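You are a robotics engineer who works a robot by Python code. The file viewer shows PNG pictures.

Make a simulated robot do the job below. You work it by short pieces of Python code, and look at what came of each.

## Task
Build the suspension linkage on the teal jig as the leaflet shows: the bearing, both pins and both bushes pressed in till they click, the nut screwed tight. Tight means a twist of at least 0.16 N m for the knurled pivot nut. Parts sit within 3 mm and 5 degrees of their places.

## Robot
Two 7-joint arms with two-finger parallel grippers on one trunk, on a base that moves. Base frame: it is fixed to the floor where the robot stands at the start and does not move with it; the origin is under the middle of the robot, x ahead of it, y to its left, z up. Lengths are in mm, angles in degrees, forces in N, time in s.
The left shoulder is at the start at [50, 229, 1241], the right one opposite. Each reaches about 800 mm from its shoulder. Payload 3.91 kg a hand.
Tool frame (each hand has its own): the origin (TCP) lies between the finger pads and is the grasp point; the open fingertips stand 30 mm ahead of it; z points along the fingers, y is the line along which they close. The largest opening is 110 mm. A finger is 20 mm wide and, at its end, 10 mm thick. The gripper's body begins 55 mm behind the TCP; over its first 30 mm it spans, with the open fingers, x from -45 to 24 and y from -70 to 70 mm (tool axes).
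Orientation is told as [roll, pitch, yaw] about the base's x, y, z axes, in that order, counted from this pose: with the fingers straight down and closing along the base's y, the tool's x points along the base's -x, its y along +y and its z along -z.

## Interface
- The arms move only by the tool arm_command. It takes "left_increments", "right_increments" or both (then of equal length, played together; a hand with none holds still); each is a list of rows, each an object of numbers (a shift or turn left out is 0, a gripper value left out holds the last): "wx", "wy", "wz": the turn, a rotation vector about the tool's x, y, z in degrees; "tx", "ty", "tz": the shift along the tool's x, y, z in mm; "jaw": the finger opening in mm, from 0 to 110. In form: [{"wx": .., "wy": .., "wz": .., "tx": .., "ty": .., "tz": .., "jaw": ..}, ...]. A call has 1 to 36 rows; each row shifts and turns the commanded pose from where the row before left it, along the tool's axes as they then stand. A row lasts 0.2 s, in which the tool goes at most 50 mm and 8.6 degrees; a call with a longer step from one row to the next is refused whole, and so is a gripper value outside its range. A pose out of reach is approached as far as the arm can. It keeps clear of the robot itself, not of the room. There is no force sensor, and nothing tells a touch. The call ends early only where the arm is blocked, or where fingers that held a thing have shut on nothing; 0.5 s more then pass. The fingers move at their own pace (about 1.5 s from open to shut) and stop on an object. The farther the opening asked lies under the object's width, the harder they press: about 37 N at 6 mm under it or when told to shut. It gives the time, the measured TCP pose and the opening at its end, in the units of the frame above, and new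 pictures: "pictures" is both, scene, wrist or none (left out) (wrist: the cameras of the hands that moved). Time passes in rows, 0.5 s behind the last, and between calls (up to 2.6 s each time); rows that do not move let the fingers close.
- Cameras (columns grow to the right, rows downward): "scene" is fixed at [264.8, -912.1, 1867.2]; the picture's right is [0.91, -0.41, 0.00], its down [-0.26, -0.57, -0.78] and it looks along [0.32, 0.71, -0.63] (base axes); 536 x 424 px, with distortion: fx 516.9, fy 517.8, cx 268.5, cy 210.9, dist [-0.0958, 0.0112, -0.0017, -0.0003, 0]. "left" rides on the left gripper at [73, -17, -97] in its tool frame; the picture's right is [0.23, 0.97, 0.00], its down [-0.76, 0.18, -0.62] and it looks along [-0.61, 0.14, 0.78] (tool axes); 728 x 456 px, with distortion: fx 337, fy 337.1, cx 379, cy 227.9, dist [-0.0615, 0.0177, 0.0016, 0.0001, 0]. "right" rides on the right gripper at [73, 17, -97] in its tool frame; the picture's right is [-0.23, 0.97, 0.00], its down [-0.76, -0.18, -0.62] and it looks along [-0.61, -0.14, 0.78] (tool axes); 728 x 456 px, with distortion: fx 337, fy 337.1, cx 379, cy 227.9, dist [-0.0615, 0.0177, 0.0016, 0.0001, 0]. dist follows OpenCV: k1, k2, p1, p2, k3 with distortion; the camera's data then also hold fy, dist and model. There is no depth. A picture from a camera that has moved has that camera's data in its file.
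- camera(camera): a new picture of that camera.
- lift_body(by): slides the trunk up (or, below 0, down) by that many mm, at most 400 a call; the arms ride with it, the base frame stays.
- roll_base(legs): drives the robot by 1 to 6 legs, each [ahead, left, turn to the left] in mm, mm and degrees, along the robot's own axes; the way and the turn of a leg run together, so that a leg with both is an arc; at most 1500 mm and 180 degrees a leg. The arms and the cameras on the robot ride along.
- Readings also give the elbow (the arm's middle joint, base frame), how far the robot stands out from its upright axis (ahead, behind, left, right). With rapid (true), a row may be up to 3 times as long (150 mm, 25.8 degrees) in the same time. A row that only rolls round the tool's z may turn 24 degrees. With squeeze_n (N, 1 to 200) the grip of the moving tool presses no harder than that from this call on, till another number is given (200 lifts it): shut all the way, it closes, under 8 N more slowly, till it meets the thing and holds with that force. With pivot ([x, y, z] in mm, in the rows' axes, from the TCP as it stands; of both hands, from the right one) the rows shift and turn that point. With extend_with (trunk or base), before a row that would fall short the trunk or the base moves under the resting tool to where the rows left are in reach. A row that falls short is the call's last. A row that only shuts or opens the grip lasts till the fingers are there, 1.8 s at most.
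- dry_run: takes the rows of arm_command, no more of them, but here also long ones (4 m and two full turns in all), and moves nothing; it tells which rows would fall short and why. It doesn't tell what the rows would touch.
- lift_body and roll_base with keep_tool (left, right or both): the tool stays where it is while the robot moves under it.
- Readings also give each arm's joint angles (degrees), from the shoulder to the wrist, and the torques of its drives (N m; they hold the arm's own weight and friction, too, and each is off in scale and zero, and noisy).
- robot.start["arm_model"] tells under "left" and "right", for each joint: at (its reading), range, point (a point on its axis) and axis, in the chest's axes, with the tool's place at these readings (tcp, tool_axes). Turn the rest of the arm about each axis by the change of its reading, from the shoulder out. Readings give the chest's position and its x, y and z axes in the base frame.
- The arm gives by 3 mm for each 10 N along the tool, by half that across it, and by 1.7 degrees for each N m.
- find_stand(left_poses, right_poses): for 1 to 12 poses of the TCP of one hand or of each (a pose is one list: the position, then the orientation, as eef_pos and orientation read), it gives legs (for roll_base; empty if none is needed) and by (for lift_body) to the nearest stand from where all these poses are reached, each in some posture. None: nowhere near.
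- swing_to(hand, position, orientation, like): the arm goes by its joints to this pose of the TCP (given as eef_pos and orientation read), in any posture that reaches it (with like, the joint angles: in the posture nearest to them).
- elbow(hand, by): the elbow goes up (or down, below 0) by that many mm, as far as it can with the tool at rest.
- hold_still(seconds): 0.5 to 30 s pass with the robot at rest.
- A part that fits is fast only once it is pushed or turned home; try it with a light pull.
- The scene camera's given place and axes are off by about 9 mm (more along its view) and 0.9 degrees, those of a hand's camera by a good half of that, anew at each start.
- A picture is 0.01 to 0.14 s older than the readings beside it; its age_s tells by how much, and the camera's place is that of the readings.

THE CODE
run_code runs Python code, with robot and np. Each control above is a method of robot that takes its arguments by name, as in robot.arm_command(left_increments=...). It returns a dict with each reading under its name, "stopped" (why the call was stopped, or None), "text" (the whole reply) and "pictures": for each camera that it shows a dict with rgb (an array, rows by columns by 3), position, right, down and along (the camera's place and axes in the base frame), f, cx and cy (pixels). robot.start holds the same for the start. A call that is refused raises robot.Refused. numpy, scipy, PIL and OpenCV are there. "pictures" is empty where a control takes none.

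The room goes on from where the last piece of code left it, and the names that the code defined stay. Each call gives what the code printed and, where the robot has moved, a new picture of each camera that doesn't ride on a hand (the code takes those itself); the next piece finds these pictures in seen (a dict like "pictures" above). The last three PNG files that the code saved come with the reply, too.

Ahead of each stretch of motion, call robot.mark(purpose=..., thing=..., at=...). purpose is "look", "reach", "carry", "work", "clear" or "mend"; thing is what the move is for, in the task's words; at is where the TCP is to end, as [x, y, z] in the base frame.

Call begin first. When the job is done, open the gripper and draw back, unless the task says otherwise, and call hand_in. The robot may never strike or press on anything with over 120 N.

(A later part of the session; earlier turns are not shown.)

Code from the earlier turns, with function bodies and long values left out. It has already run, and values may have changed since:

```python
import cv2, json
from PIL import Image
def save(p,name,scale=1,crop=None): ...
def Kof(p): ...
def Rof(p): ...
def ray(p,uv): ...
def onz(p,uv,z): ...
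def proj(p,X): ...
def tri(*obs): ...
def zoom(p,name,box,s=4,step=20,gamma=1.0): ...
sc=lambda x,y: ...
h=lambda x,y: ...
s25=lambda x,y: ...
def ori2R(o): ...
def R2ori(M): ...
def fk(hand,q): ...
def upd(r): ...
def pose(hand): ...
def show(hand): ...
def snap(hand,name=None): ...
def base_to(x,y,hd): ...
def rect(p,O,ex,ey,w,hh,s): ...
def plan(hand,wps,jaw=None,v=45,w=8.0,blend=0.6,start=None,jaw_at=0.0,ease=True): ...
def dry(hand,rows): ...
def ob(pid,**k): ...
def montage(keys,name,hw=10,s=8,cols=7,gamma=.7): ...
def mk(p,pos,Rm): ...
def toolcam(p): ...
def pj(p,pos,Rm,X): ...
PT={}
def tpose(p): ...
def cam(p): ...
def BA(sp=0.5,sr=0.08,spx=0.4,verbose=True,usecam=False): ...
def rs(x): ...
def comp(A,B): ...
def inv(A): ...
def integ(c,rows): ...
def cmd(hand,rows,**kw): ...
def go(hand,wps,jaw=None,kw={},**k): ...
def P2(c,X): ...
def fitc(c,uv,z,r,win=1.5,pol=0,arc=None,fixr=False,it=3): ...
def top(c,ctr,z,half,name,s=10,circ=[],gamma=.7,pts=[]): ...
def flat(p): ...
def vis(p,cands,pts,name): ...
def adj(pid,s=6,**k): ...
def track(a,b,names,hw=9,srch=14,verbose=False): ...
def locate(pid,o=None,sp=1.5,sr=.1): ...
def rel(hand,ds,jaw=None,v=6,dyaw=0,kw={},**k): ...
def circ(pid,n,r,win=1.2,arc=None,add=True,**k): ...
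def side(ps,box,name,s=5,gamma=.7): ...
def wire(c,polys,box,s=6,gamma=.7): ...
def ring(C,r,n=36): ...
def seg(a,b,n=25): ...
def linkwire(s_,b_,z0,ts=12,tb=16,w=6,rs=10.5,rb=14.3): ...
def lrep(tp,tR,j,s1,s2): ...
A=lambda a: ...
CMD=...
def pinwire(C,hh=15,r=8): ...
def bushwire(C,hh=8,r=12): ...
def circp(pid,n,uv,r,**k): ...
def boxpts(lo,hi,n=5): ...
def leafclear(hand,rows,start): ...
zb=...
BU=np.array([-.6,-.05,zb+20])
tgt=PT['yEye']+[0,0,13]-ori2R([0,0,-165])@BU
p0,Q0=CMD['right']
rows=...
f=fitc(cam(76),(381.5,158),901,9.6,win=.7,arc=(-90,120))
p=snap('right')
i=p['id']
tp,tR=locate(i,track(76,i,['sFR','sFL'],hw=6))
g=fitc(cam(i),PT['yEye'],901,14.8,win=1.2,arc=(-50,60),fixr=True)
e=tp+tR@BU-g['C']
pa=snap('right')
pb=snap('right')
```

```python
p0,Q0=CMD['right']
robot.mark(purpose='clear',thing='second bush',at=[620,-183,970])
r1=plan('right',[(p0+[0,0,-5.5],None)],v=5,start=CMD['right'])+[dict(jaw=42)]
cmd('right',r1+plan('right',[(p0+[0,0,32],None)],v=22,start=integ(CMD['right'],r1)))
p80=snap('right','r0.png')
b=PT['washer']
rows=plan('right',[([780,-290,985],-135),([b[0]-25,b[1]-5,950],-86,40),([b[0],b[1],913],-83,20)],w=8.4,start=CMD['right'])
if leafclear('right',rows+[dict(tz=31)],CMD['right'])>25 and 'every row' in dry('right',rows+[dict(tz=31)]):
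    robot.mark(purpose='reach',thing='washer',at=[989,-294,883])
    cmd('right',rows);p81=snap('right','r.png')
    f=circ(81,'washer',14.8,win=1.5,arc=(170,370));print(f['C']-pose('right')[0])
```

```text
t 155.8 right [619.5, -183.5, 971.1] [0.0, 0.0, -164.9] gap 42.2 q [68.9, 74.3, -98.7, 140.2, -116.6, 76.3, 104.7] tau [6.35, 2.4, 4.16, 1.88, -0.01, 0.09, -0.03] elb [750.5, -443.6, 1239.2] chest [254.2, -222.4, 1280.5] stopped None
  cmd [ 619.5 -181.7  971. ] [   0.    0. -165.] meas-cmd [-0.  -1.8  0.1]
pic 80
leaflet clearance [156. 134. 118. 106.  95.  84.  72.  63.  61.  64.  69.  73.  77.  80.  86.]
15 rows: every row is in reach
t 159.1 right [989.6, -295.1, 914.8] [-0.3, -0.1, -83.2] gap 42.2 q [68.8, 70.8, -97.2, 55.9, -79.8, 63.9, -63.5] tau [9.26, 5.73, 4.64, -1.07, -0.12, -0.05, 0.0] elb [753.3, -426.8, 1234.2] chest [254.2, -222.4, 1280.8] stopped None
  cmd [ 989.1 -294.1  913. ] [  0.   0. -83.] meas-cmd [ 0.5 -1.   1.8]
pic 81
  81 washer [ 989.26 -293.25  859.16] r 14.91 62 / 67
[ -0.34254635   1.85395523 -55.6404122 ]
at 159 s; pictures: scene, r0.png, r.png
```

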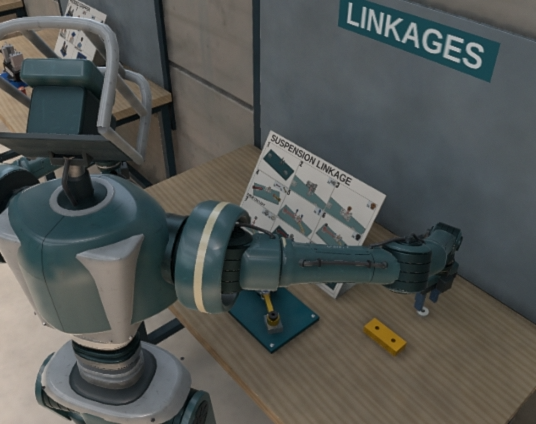

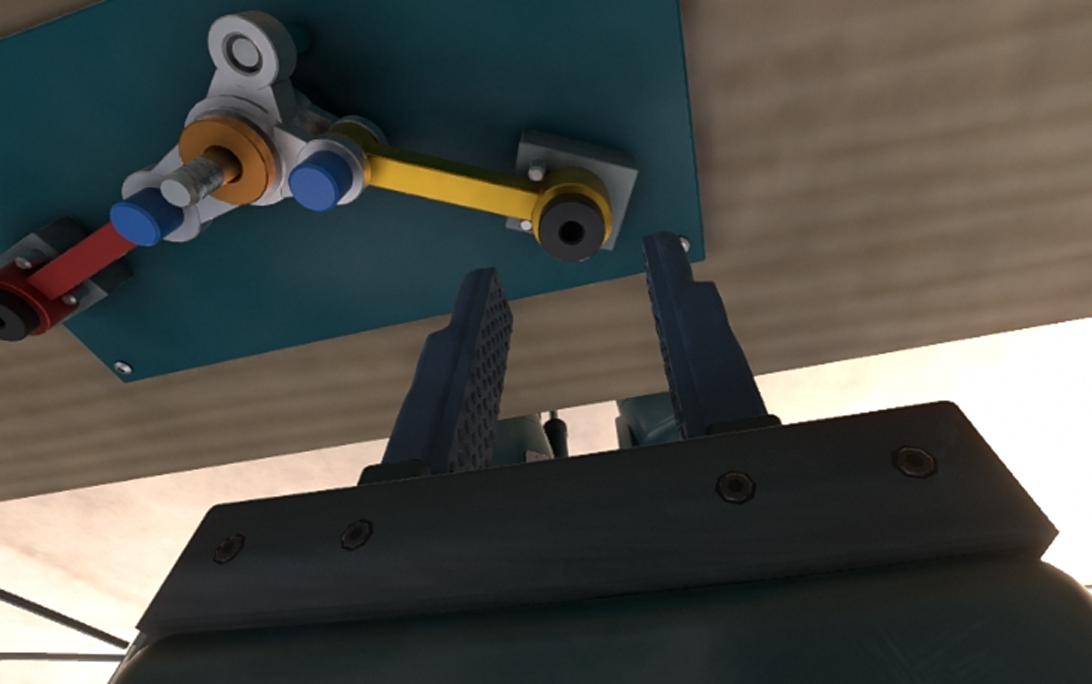

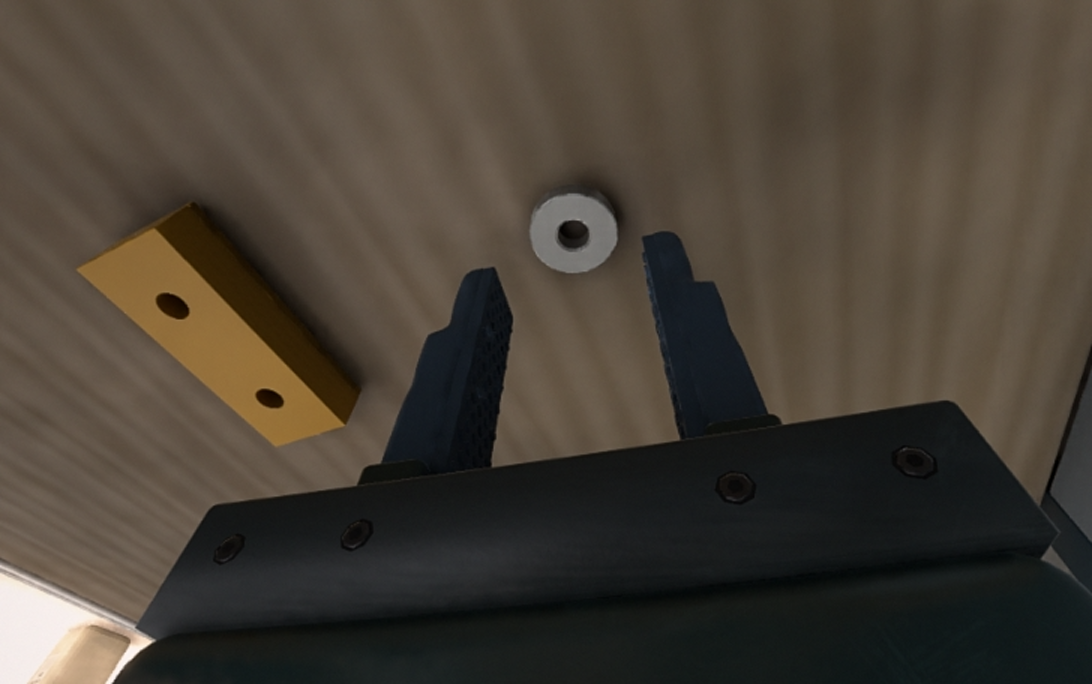

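```python
dd=np.array([-.3,1.3,-31.6]);p0,Q0=CMD['right']
cmd('right',plan('right',[(p0+dd+[0,0,14],None),(p0+dd,None)],v=14,blend=.3,start=CMD['right']))
p=snap('right');i=p['id']
f=circ(i,'washer',14.9,win=1.8,arc=(170,370));dd=f['C']+[0,0,24]-pose('right')[0];print(dd)
if np.abs(dd).max()<3.5 and f['n']>45:
    p0,Q0=CMD['right']
    cmd('right',(plan('right',[(p0+dd*.8,None)],start=CMD['right']) if np.abs(dd).max()>1.3 else [])+[dict(jaw=0)])
    p=snap('right','r.png');j=p['id'];zb=pose('right')[0][2]-PT['washer'][2]
    f=fitc(flat(j),h(573,292),-zb,14.9,win=2.,arc=(-50,50,130,230));g=fitc(flat(j),f['C'],-zb,5.5,win=1);print(zb,f,g)
    Image.fromarray(wire(flat(j),[ring(f['C'],f['r']),ring(f['C']-[0,0,8],f['r']),ring(f['C'],5.4)],(335,140,435,240),9)).save('z.png')
```

```text
t 160.2 right [988.5, -294.5, 882.7] [-0.3, -0.2, -83.3] gap 42.2 q [64.3, 67.2, -97.0, 50.8, -77.3, 60.3, -65.6] tau [9.71, 6.6, 4.28, -1.39, -0.03, -0.04, -0.05] elb [752.7, -413.1, 1218.4] chest [254.3, -222.4, 1280.8] stopped None
  cmd [ 988.8 -292.8  881.4] [  0.   0. -83.] meas-cmd [-0.3 -1.7  1.3]
pic 82
  82 washer [ 988.53 -293.51  859.16] r 14.79 61 / 67
[0.02534859 0.99301509 0.4595878 ]
t 161.0 right [988.4, -294.3, 882.8] [-0.3, -0.1, -82.8] gap 28.5 q [64.3, 67.2, -97.0, 50.9, -77.3, 60.3, -65.9] tau [9.84, 6.45, 4.15, -1.53, -0.03, 0.04, -0.03] elb [752.7, -413.1, 1218.4] chest [254.3, -222.4, 1280.8] stopped None
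  cmd [ 988.8 -292.8  881.4] [  0.   0. -83.] meas-cmd [-0.4 -1.5  1.4]
pic 83
23.640412197798696 {'C': array([ -1.17867077,   0.13645766, -23.6404122 ]), 'r': np.float64(14.883523137905259), 'uv': array([381.93812349, 191.35196935]), 'n': 62, 'N': 68} {'C': array([ -1.33861536,   0.14275178, -23.6404122 ]), 'r': np.float64(5.337235407839116), 'uv': array([381.87062067, 191.04517522]), 'n': 81, 'N': 90}
at 161 s; pictures: scene, r.png, z.png
```

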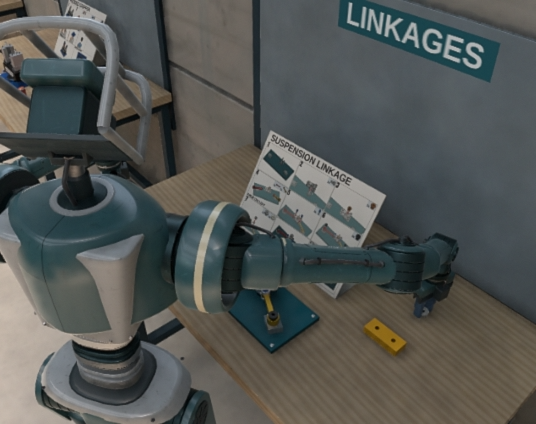

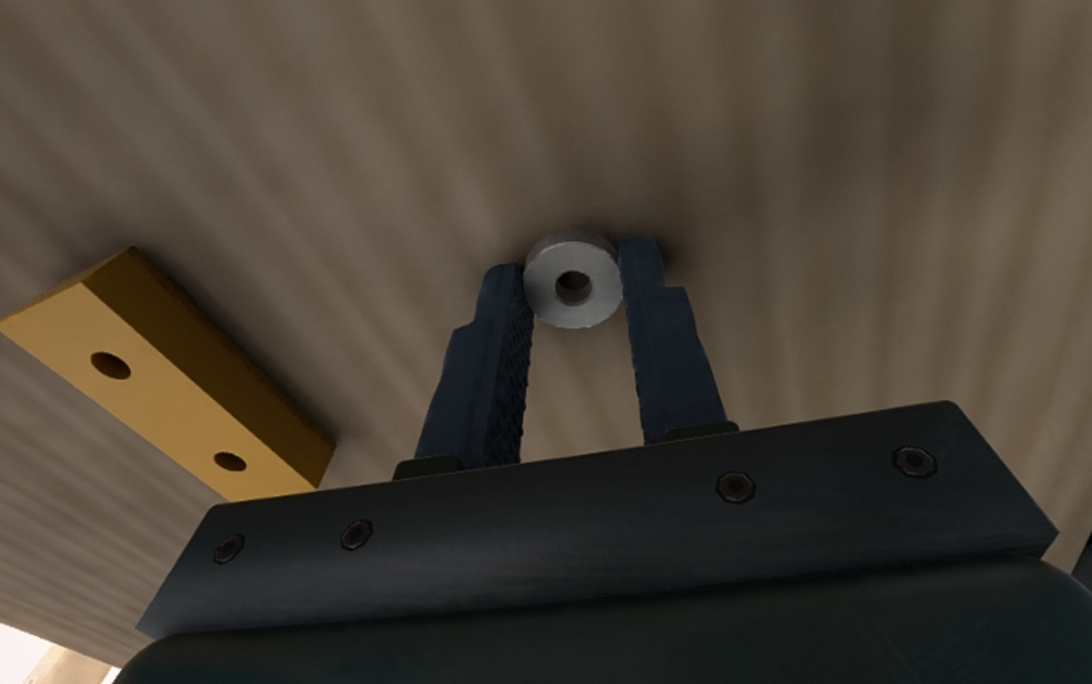

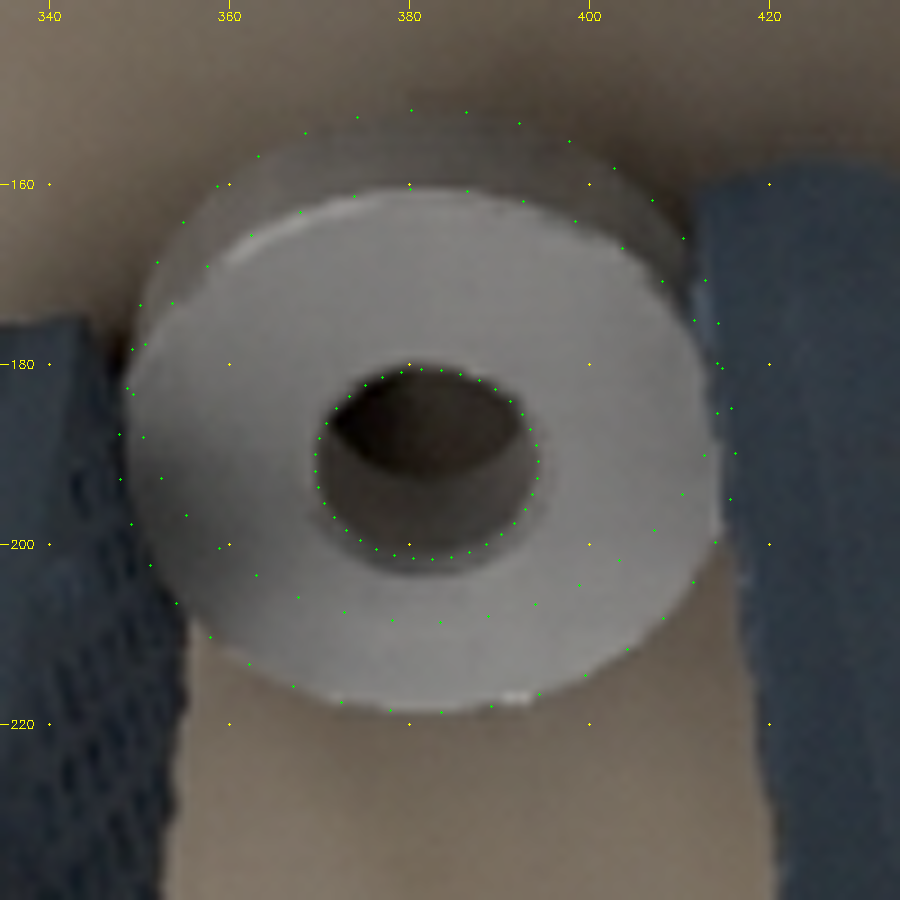

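```python
WA=np.array([1.2,.1,zb+8])
tgt=PT['post']+[0,0,14]-ori2R([0,0,-80])@WA
robot.mark(purpose='carry',thing='washer',at=[float(tgt[0]),float(tgt[1]),944])
p0,Q0=CMD['right']
rows=plan('right',[(p0+[-8,0,50],None,22),([790,-270,990],None),(tgt+[15,-22,20],-80,42),(tgt,-80,16)],start=CMD['right'])
if leafclear('right',rows,CMD['right'])>30 and 'every row' in dry('right',rows+[dict(tz=42)]):
    cmd('right',rows)
    p84=snap('right','r.png');zoom(p84,'z.png',(320,60,480,230),6,step=10,gamma=.7)
```

```text
leaflet clearance [ 82.  75.  66.  54.  45.  43.  67.  94.  87.  88. 100. 113. 123. 127. 127. 126.]
17 rows: every row is in reach
t 164.7 right [641.6, -73.7, 983.7] [-0.1, 0.0, -79.9] gap 28.5 q [75.9, 54.9, -95.7, 122.0, -106.1, 79.8, 19.0] tau [10.23, 2.05, 5.84, 0.95, 0.05, -0.06, -0.1] elb [768.2, -340.5, 1230.1] chest [254.2, -221.9, 1281.6] stopped None
  cmd [642.9 -71.3 983.8] [  0.   0. -80.] meas-cmd [-1.3 -2.4 -0.1]
pic 84
at 165 s; pictures: scene, r.png, z.png
```

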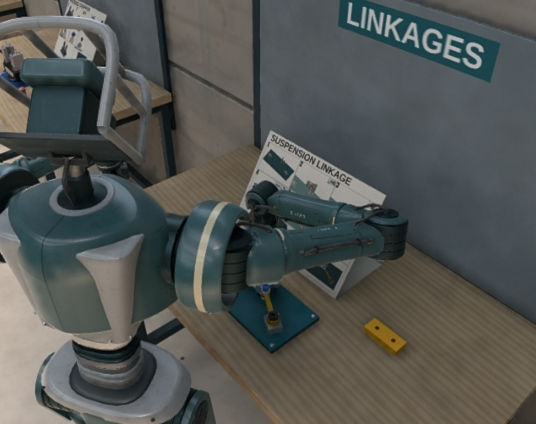

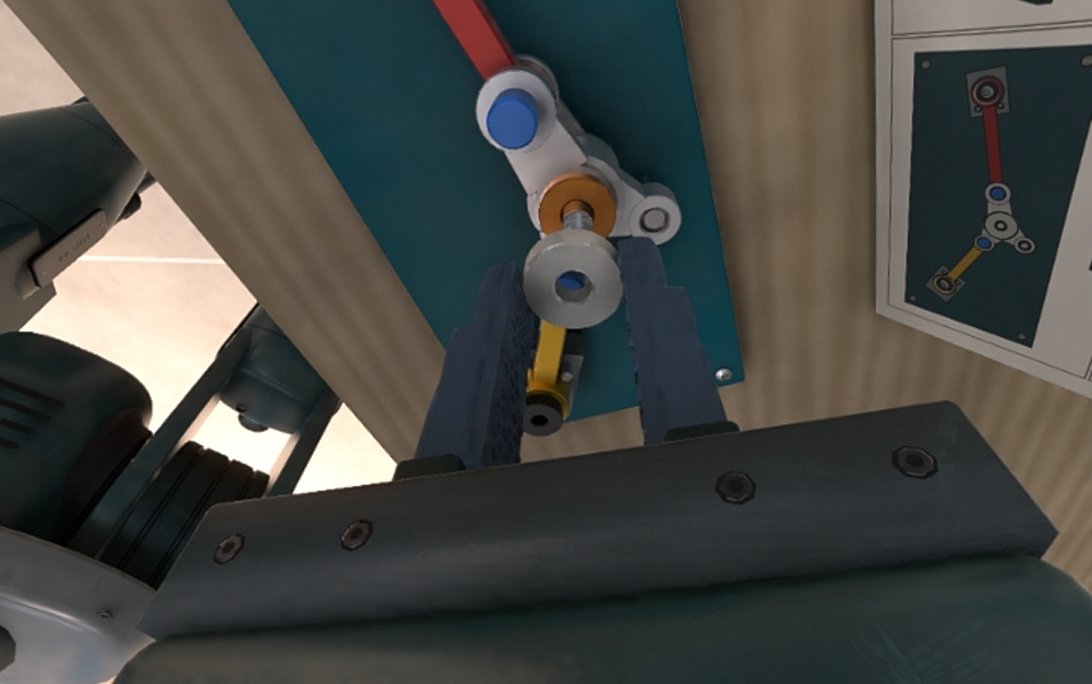

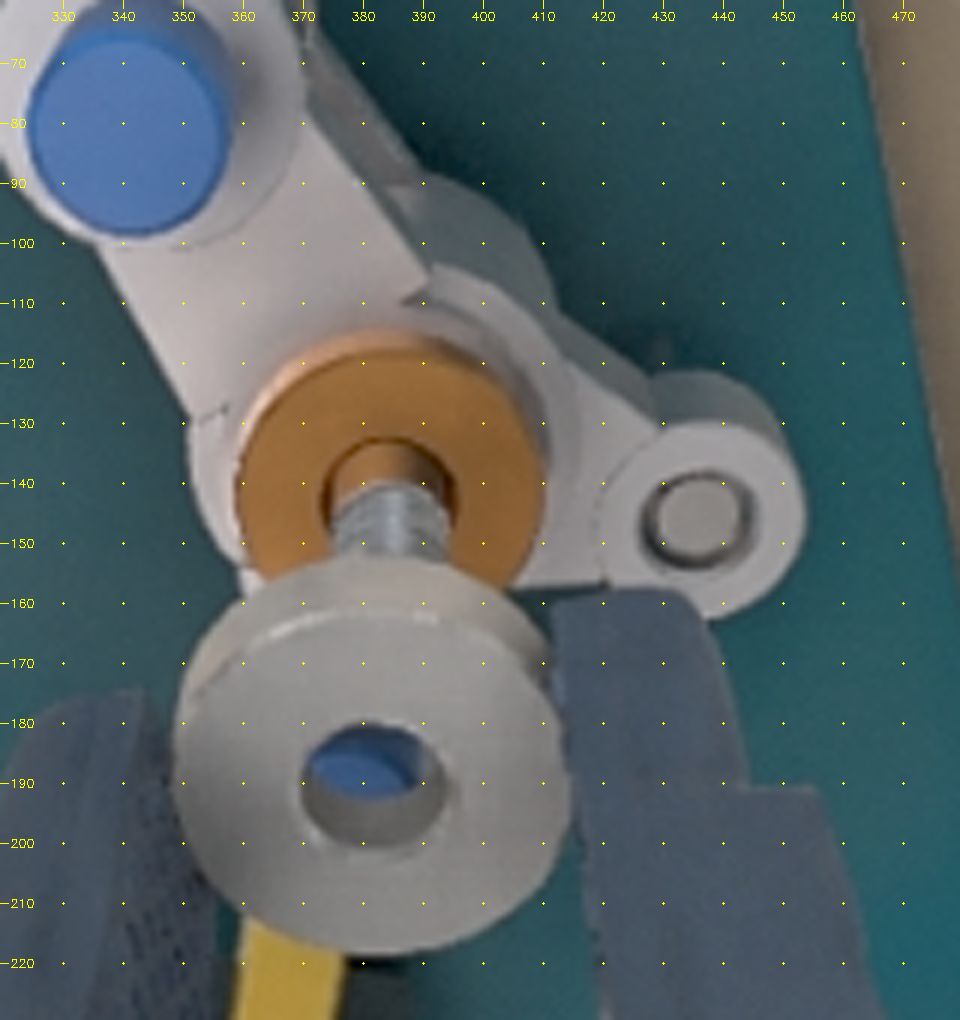

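```python
PT['brgTop']=np.array([*PT['post'][:2],912.2]);PT['pinL']=np.array([*PT['jL'][:2],920.3])
circp(84,'brgTop',(384.3,142.5),14,win=.7,arc=(-30,215))
tp,tR=locate(84,track(60,84,['sBR','lfR'],hw=7))
f=fitc(cam(84),(341,82.5),920.3,7.5,win=.7,arc=(160,370));PT['pinL']=f['C'];ob(84,pinL=f['uv']);print(f)
e=tp+tR@WA-PT['post'];print(e)
rel('right',[(-e[0],-e[1],-5),(-e[0],-e[1],-e[2]+2.5)],v=6)
p=snap('right');i=p['id']
zoom(p,'z.png',(330,100,450,230),8,step=10,gamma=.7)
tp,tR=locate(i,track(84,i,['sBR','lfR','pinL'],hw=9))
e=tp+tR@WA-PT['post'];print(e)
```

```text
84 brgTop [642.82 -71.82 912.2 ] r 14.18 74 / 82
locate 84 [-0.02  1.64 -0.05 -0.07  0.02 -0.03] {'brgTop': 0.2, 'sBR': 0.62, 'lfR': 0.29}
{'C': array([623.85475765, -34.76596882, 920.3       ]), 'r': np.float64(7.951452001701386), 'uv': array([340.83925989,  82.07377301]), 'n': 71, 'N': 70}
[-1.3918807  -0.7880677  13.82675992]
t 165.5 right [644.8, -72.7, 971.5] [-0.1, 0.0, -79.9] gap 28.5 q [74.6, 54.6, -96.3, 120.7, -107.5, 78.5, 18.5] tau [10.04, 1.92, 5.48, 1.32, -0.13, -0.02, -0.07] elb [768.9, -340.1, 1227.9] chest [254.3, -222.0, 1281.6] stopped None
  cmd [644.3 -70.5 972.5] [  0.   0. -80.] meas-cmd [ 0.5 -2.2 -1. ]
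pic 85
locate 85 [-1.04  0.84  0.33 -0.05  0.06 -0.02] {'sBR': 0.65, 'lfR': 0.36, 'pinL': 0.09}
[ 0.77734981 -0.58199363  2.00576948]
at 166 s; pictures: scene, z.png
```

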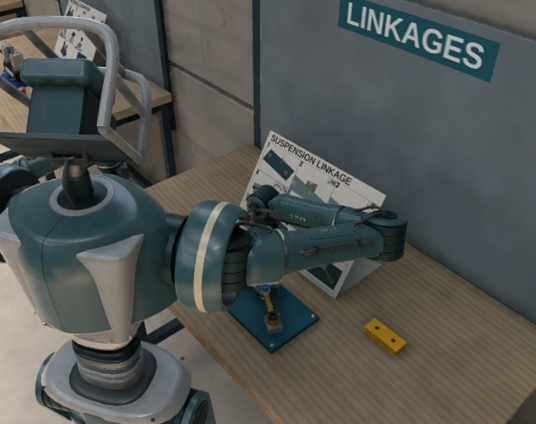

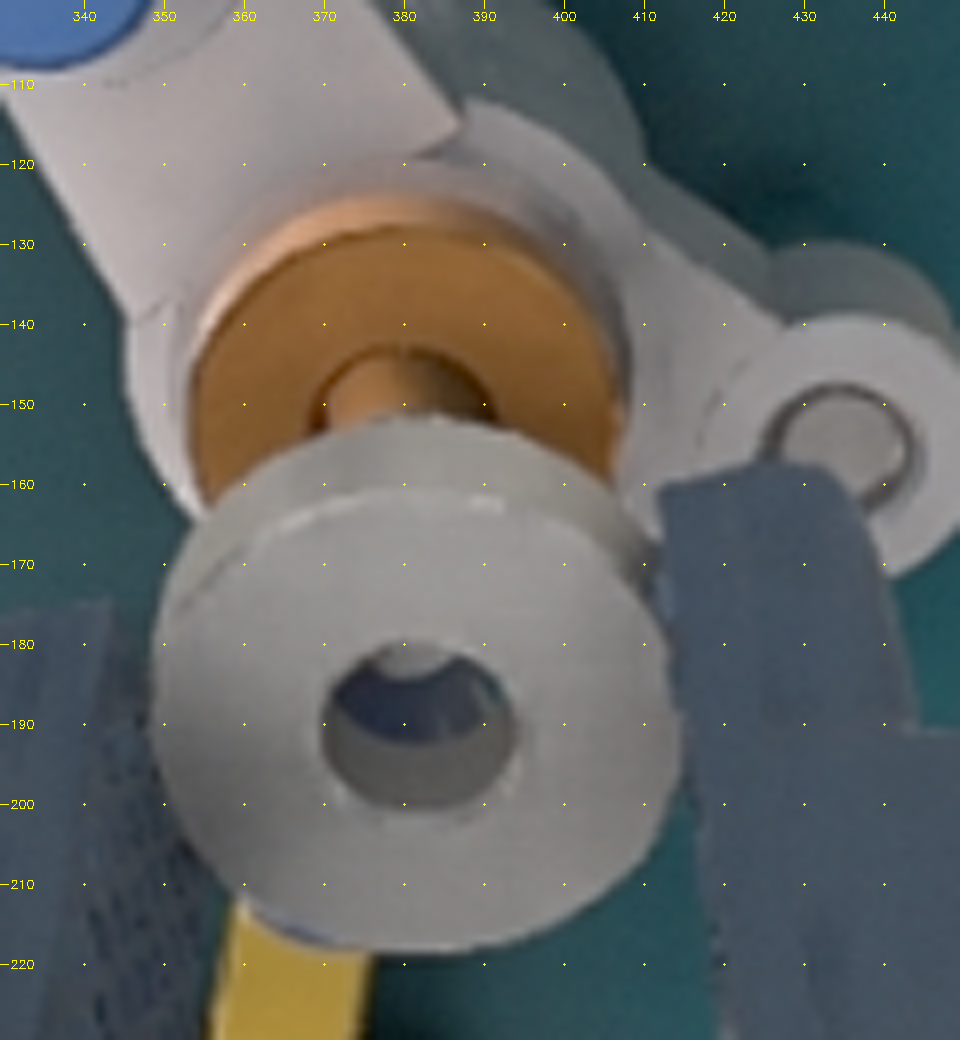

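```python
print(onz(flat(85),(380.5,184),-33.6),onz(flat(85),(381.5,192.5),-31))
rel('right',[(-.7,1.1,-1),(-.7,1.1,-10)],v=3.5)
p=snap('right');zoom(p,'z.png',(330,100,450,230),8,step=10,gamma=.7)
```

```text
[  0.92400466  -1.02506587 -33.6       ] [  3.94075646  -1.23644574 -31.        ]
t 166.8 right [643.8, -71.4, 961.4] [-0.1, 0.0, -79.9] gap 28.5 q [73.5, 53.7, -96.8, 119.5, -108.7, 77.5, 18.6] tau [9.78, 2.2, 5.47, 1.29, -0.09, -0.03, -0.07] elb [768.1, -335.4, 1225.1] chest [254.2, -222.0, 1281.6] stopped None
  cmd [643.6 -69.4 962.5] [  0.   0. -80.] meas-cmd [ 0.2 -2.  -1.1]
pic 86
at 167 s; pictures: scene, z.png
```

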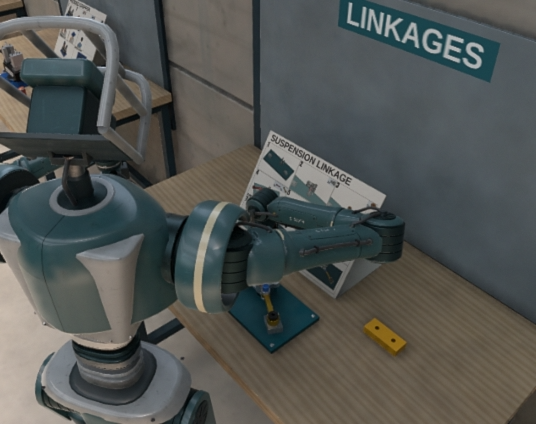

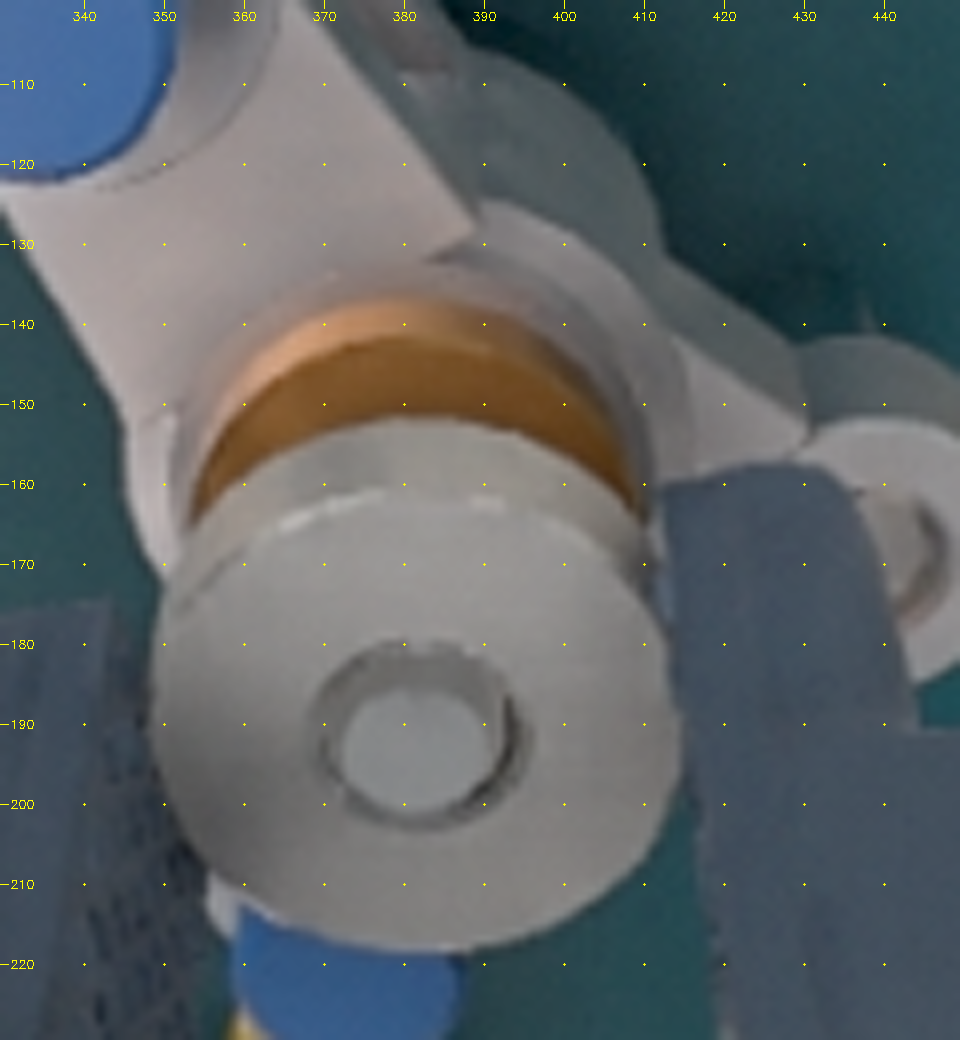

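```python
rel('right',[(-.2,-.5,943-CMD['right'][0][2])],v=6)
pa=snap('right')
if pose('right')[0][2]<946:
    p0,Q0=CMD['right']
    robot.mark(purpose='clear',thing='washer',at=[700,-315,1000])
    r1=[dict(jaw=38)]+plan('right',[(p0+[0,0,38],None)],v=19,ease=False,start=CMD['right'])
    rows=r1+plan('right',[([665,-150,1005],-112),([700,-315,1000],-172)],w=8.4,start=integ(CMD['right'],r1))
    if leafclear('right',rows,CMD['right'])>30 and 'every row' in dry('right',rows):
        cmd('right',rows);p88=snap('right','r.png');zoom(p88,'z.png',(0,190,140,300),8,step=10,gamma=.7)
a=[]
for pid,box in [(17,(55,385,105,425)),(32,(15,230,105,302)),(48,(545,115,615,171))]:
    N=PT['nut'];a.append(cv2.resize(wire(cam(pid),[ring(N,17),ring(N-[0,0,12],17),ring(N-[0,0,22],10)],box,8),(500,400)))
Image.fromarray(np.hstack(a)).save('z2.png')
```

```text
t 168.1 right [642.1, -71.6, 946.4] [0.0, 0.1, -79.9] gap 28.5 q [71.6, 53.1, -97.5, 118.3, -110.7, 75.9, 18.6] tau [5.68, 1.15, 2.39, 0.54, 0.1, -0.3, -0.09] elb [767.5, -333.5, 1214.7] chest [253.8, -222.3, 1281.8] stopped None
  cmd [643.4 -69.9 943. ] [  0.   0. -80.] meas-cmd [-1.3 -1.7  3.4]
pic 87
at 168 s; pictures: scene, z2.png
```

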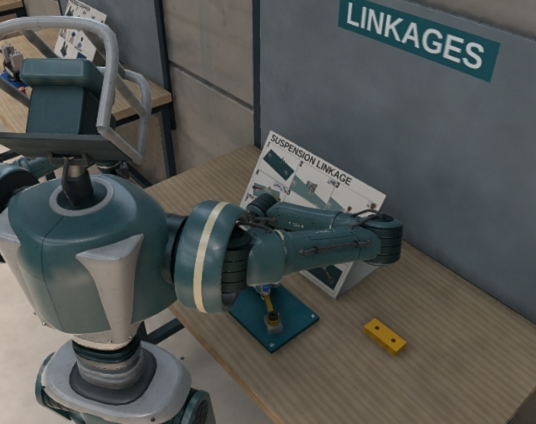

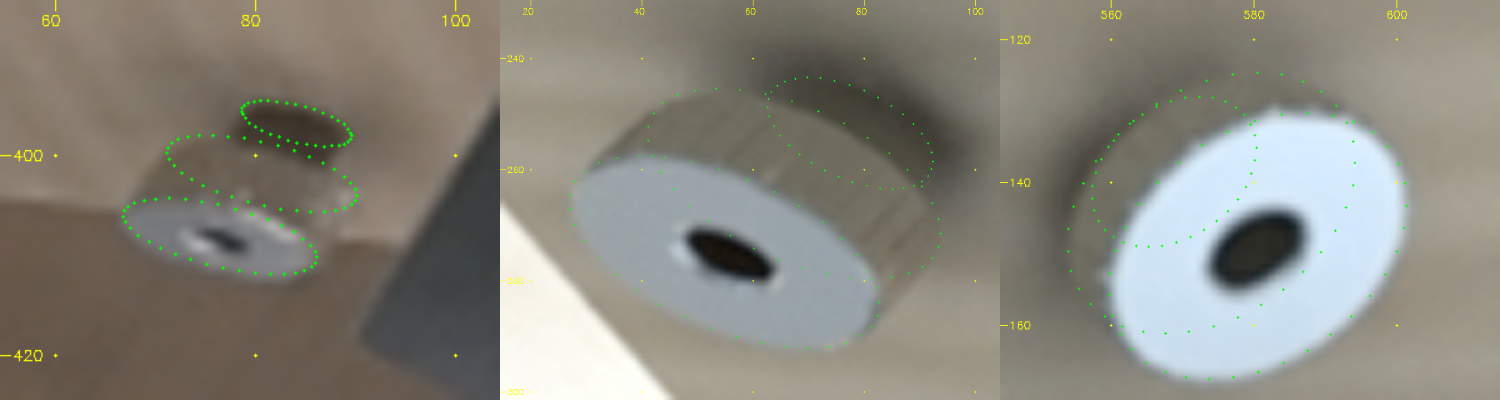

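```python
zoom(pa,'z.png',(290,90,480,260),6,step=10,gamma=.7)
circ(87,'post',4.1,win=1);tp,tR=locate(87,track(85,87,['sBR','lfR','pinL'],hw=9));print(tp,tp+tR@WA)
# height of the bearing's top from oblique views
for pid in (76,80):
    print(pid,[(z,(fitc(cam(pid),[*PT['post'][:2],0],z,14,win=1.5,arc=(-130,30))['C']-PT['post']).round(1).tolist()) for z in (912,913.5,915)])
```

```text
87 post [642.54 -71.08 938.18] r 4.04 88 / 90
locate 87 [0.23 1.94 0.97 0.15 0.28 0.03] {'post': 0.64, 'lfR': 0.42, 'pinL': 0.32}
[642.32985575 -69.66449926 947.36614117] [642.05181695 -68.32869278 915.73223532]
76 [(912, [-1.2, 1.9, -26.2]), (913.5, [-1.4, 1.7, -24.7]), (915, [-0.8, 0.6, -23.2])]
80 [(912, [-1.6, 2.5, -26.2]), (913.5, [-1.0, 1.6, -24.7]), (915, [-0.5, 0.5, -23.2])]
at 168 s; pictures: z.png
```

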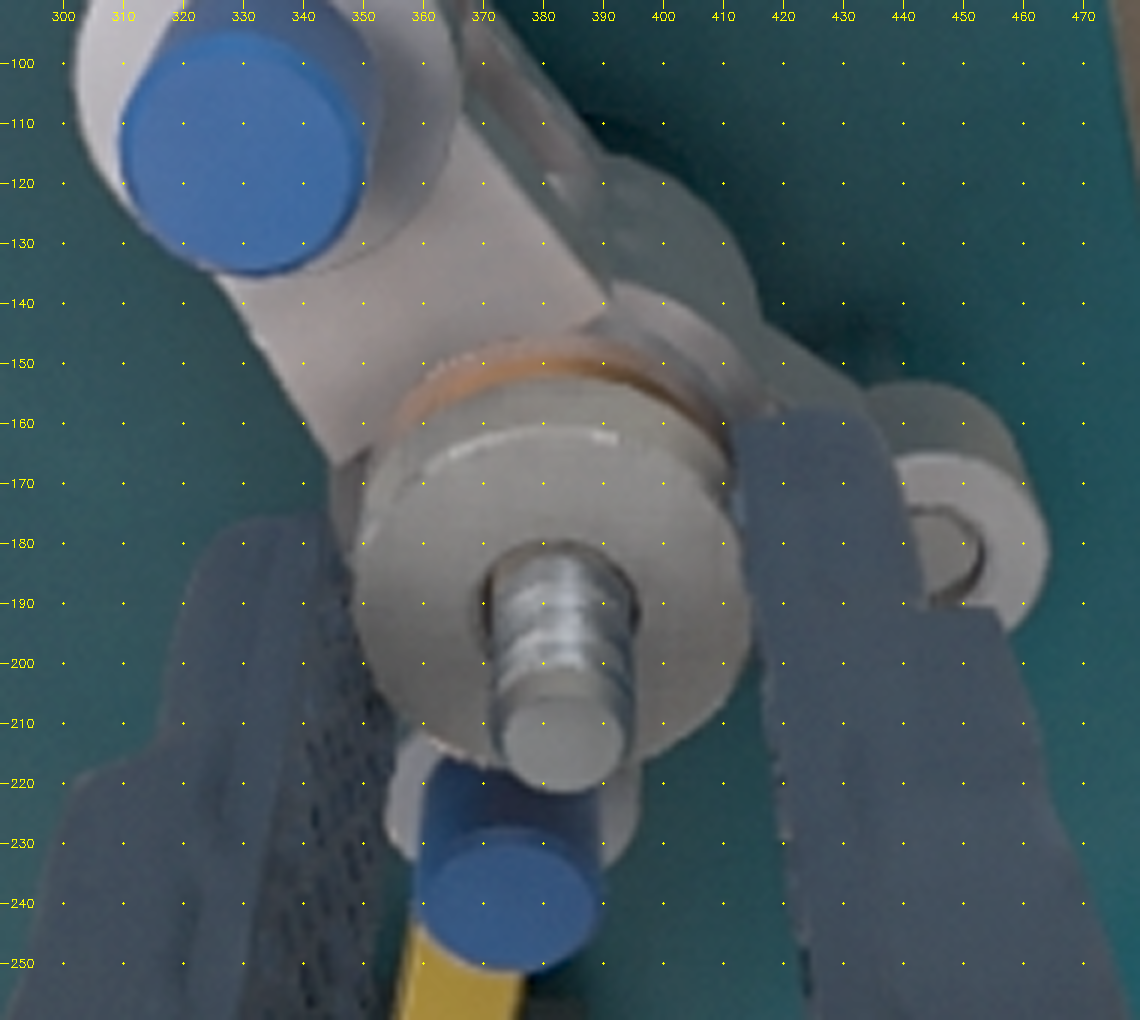

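```python
ob(80,sFL=h(123,367),post=h(175,193),cFR=h(704,260));locate(80)
X=PT['post'][:2]
W=[ring([*X,z],14,24) for z in (906.5,912.5)]+[ring(PT['jG'],10.3,24),ring(PT['post'],4,12),ring(PT['jS'],11.2,24),ring(PT['jL'],13.2,24)]
locate(47)
a=[wire(cam(47),W,(150,0,310,90),7),wire(cam(80),W,(85,0,245,170),7)]
Image.fromarray(a[0]).save('z.png');Image.fromarray(a[1]).save('z2.png')
Image.fromarray(wire(cam(48),W,(0,270,110,350),10)).save('z3.png')
```

```text
locate 80 [ 0.37 -1.16  0.05  0.18 -0.    0.05] {'sFL': 0.21, 'post': 0.12, 'cFR': 0.24}
locate 47 [-0.46 -1.04  0.25  0.03  0.03  0.15] {'jS': 0.67, 'jL': 0.44, 'post': 0.25, 'bush2': 0.51, 'sBR': 0.24, 'sFR': 0.4, 'sFL': 0.02, 'yEye': 0.85}
at 168 s; pictures: z.png, z2.png, z3.png
```

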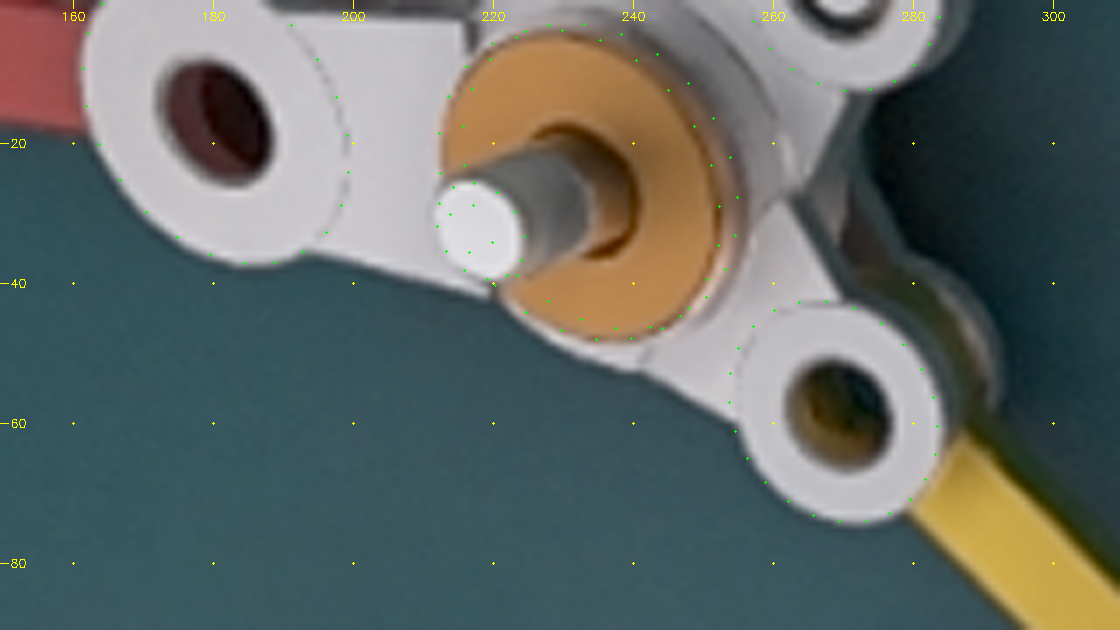

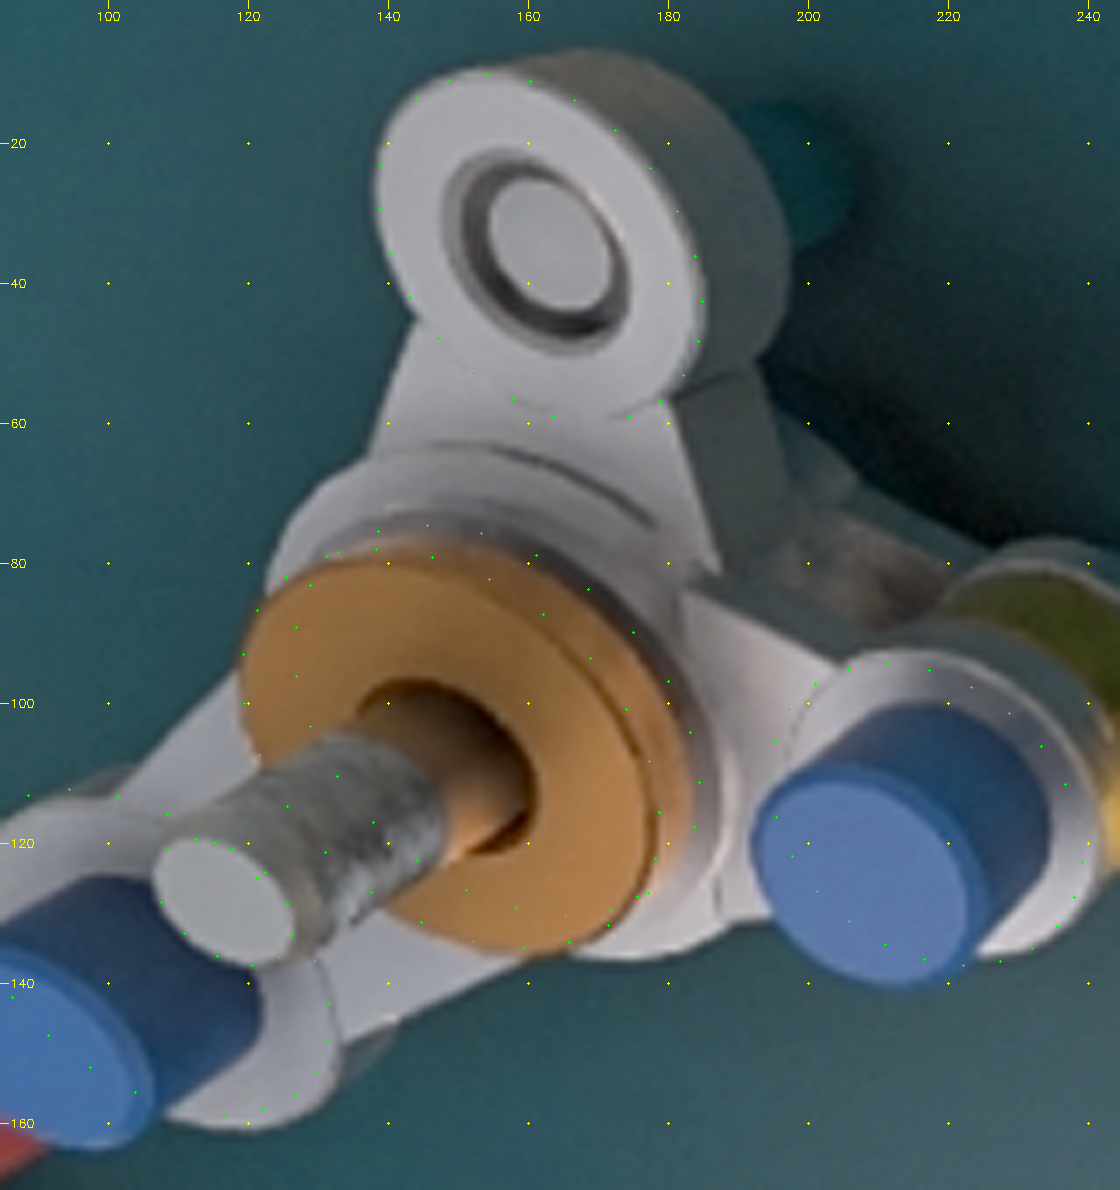

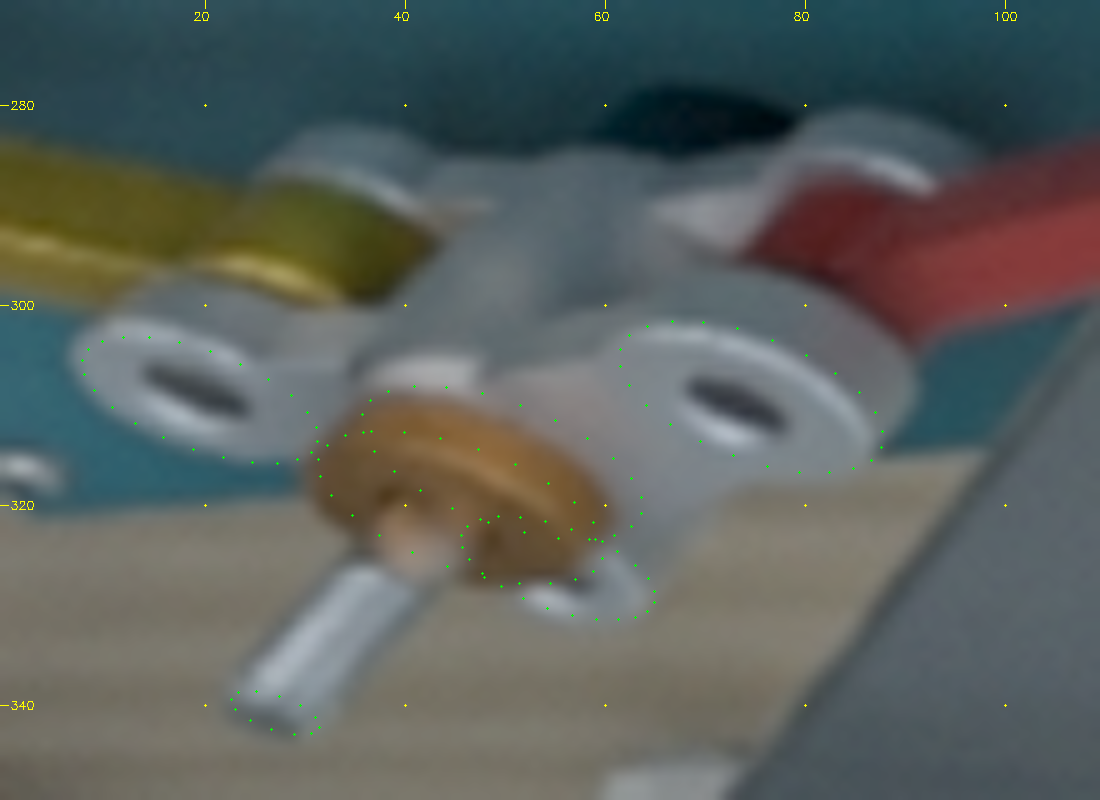

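```python
def fit_orange(c,z):
    im=rect(c,[X[0]-22,X[1]+22,z],[1,0,0],[0,-1,0],44,44,10);return (255*(im/255.)**.7).astype(np.uint8)
tiles=[]
for pid in (26,28,29,30,31,45,46,47,60,62,64,76,80,84,85):
    c=cam(pid);t=fit_orange(c,906.5).copy();cv2.putText(t,str(pid),(4,16),0,.6,(255,255,0),2);tiles.append(cv2.resize(t,(300,300)))
Image.fromarray(np.vstack([np.hstack(tiles[i:i+5]) for i in (0,5,10)])).save('z.png')
for pid,zr in [(26,-29.5),(28,-33.5),(29,-30),(30,-30),(31,-68)]:
    c=flat(pid);L_=fitc(c,[-38.6,-5.2,0],zr,13.5,win=1.3);hub=L_['C']+38.6*np.array([np.cos(.136),np.sin(.136),0])
    o=[]
    for dz in (4,6,8):
        f=fitc(c,hub,zr+dz,13.8,win=1.8,arc=(25,65,295,335) if pid<31 else (30,130,230,330));o.append(((f['C']-hub).round(1).tolist(),round(f['r'],1),f['n']))
    print(pid,L_['C'].round(1),round(L_['r'],1),o)
ims=[]
for pid,zr in [(26,-29.5),(29,-30),(31,-68)]:
    c=flat(pid);L_=fitc(c,[-38.6,-5.2,0],zr,13.5,win=1.3);hub=L_['C']+38.6*np.array([np.cos(.136),np.sin(.136),0])
    ims.append(top(c,hub-[15,0,0],zr,(42,17),None,s=12,circ=[L_,(hub,14),(hub+[0,0,6],14)]))
Image.fromarray(np.vstack(ims)).save('z2.png')
```

```text
26 [-38.8  -4.9 -29.5] 13.5 [([-0.4, 0.6, 4.0], np.float64(14.8), 11), ([1.7, -0.1, 6.0], np.float64(13.5), 21), ([0.6, -0.5, 8.0], np.float64(13.2), 20)]
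28 [-38.3  -5.6 -33.5] 13.5 [([3.3, 0.4, 4.0], np.float64(13.1), 25), ([2.2, 0.1, 6.0], np.float64(12.9), 26), ([1.0, -0.2, 8.0], np.float64(12.6), 25)]
29 [-38.7  -5.7 -30. ] 13.7 [([2.7, 0.5, 4.0], np.float64(13.3), 21), ([1.4, 0.2, 6.0], np.float64(13.2), 21), ([0.2, -0.2, 8.0], np.float64(12.9), 21)]
30 [-37.7  -5.7 -30. ] 13.4 [([1.5, 0.4, 4.0], np.float64(13.5), 23), ([0.1, 0.0, 6.0], np.float64(13.4), 22), ([-0.9, -0.3, 8.0], np.float64(13.1), 23)]
31 [-37.9  -5.3 -68. ] 13.9 [([1.9, 0.6, 4.0], np.float64(14.1), 62), ([1.0, 0.4, 6.0], np.float64(13.9), 62), ([0.0, 0.1, 8.0], np.float64(13.7), 62)]
at 168 s; pictures: z.png, z2.png
```

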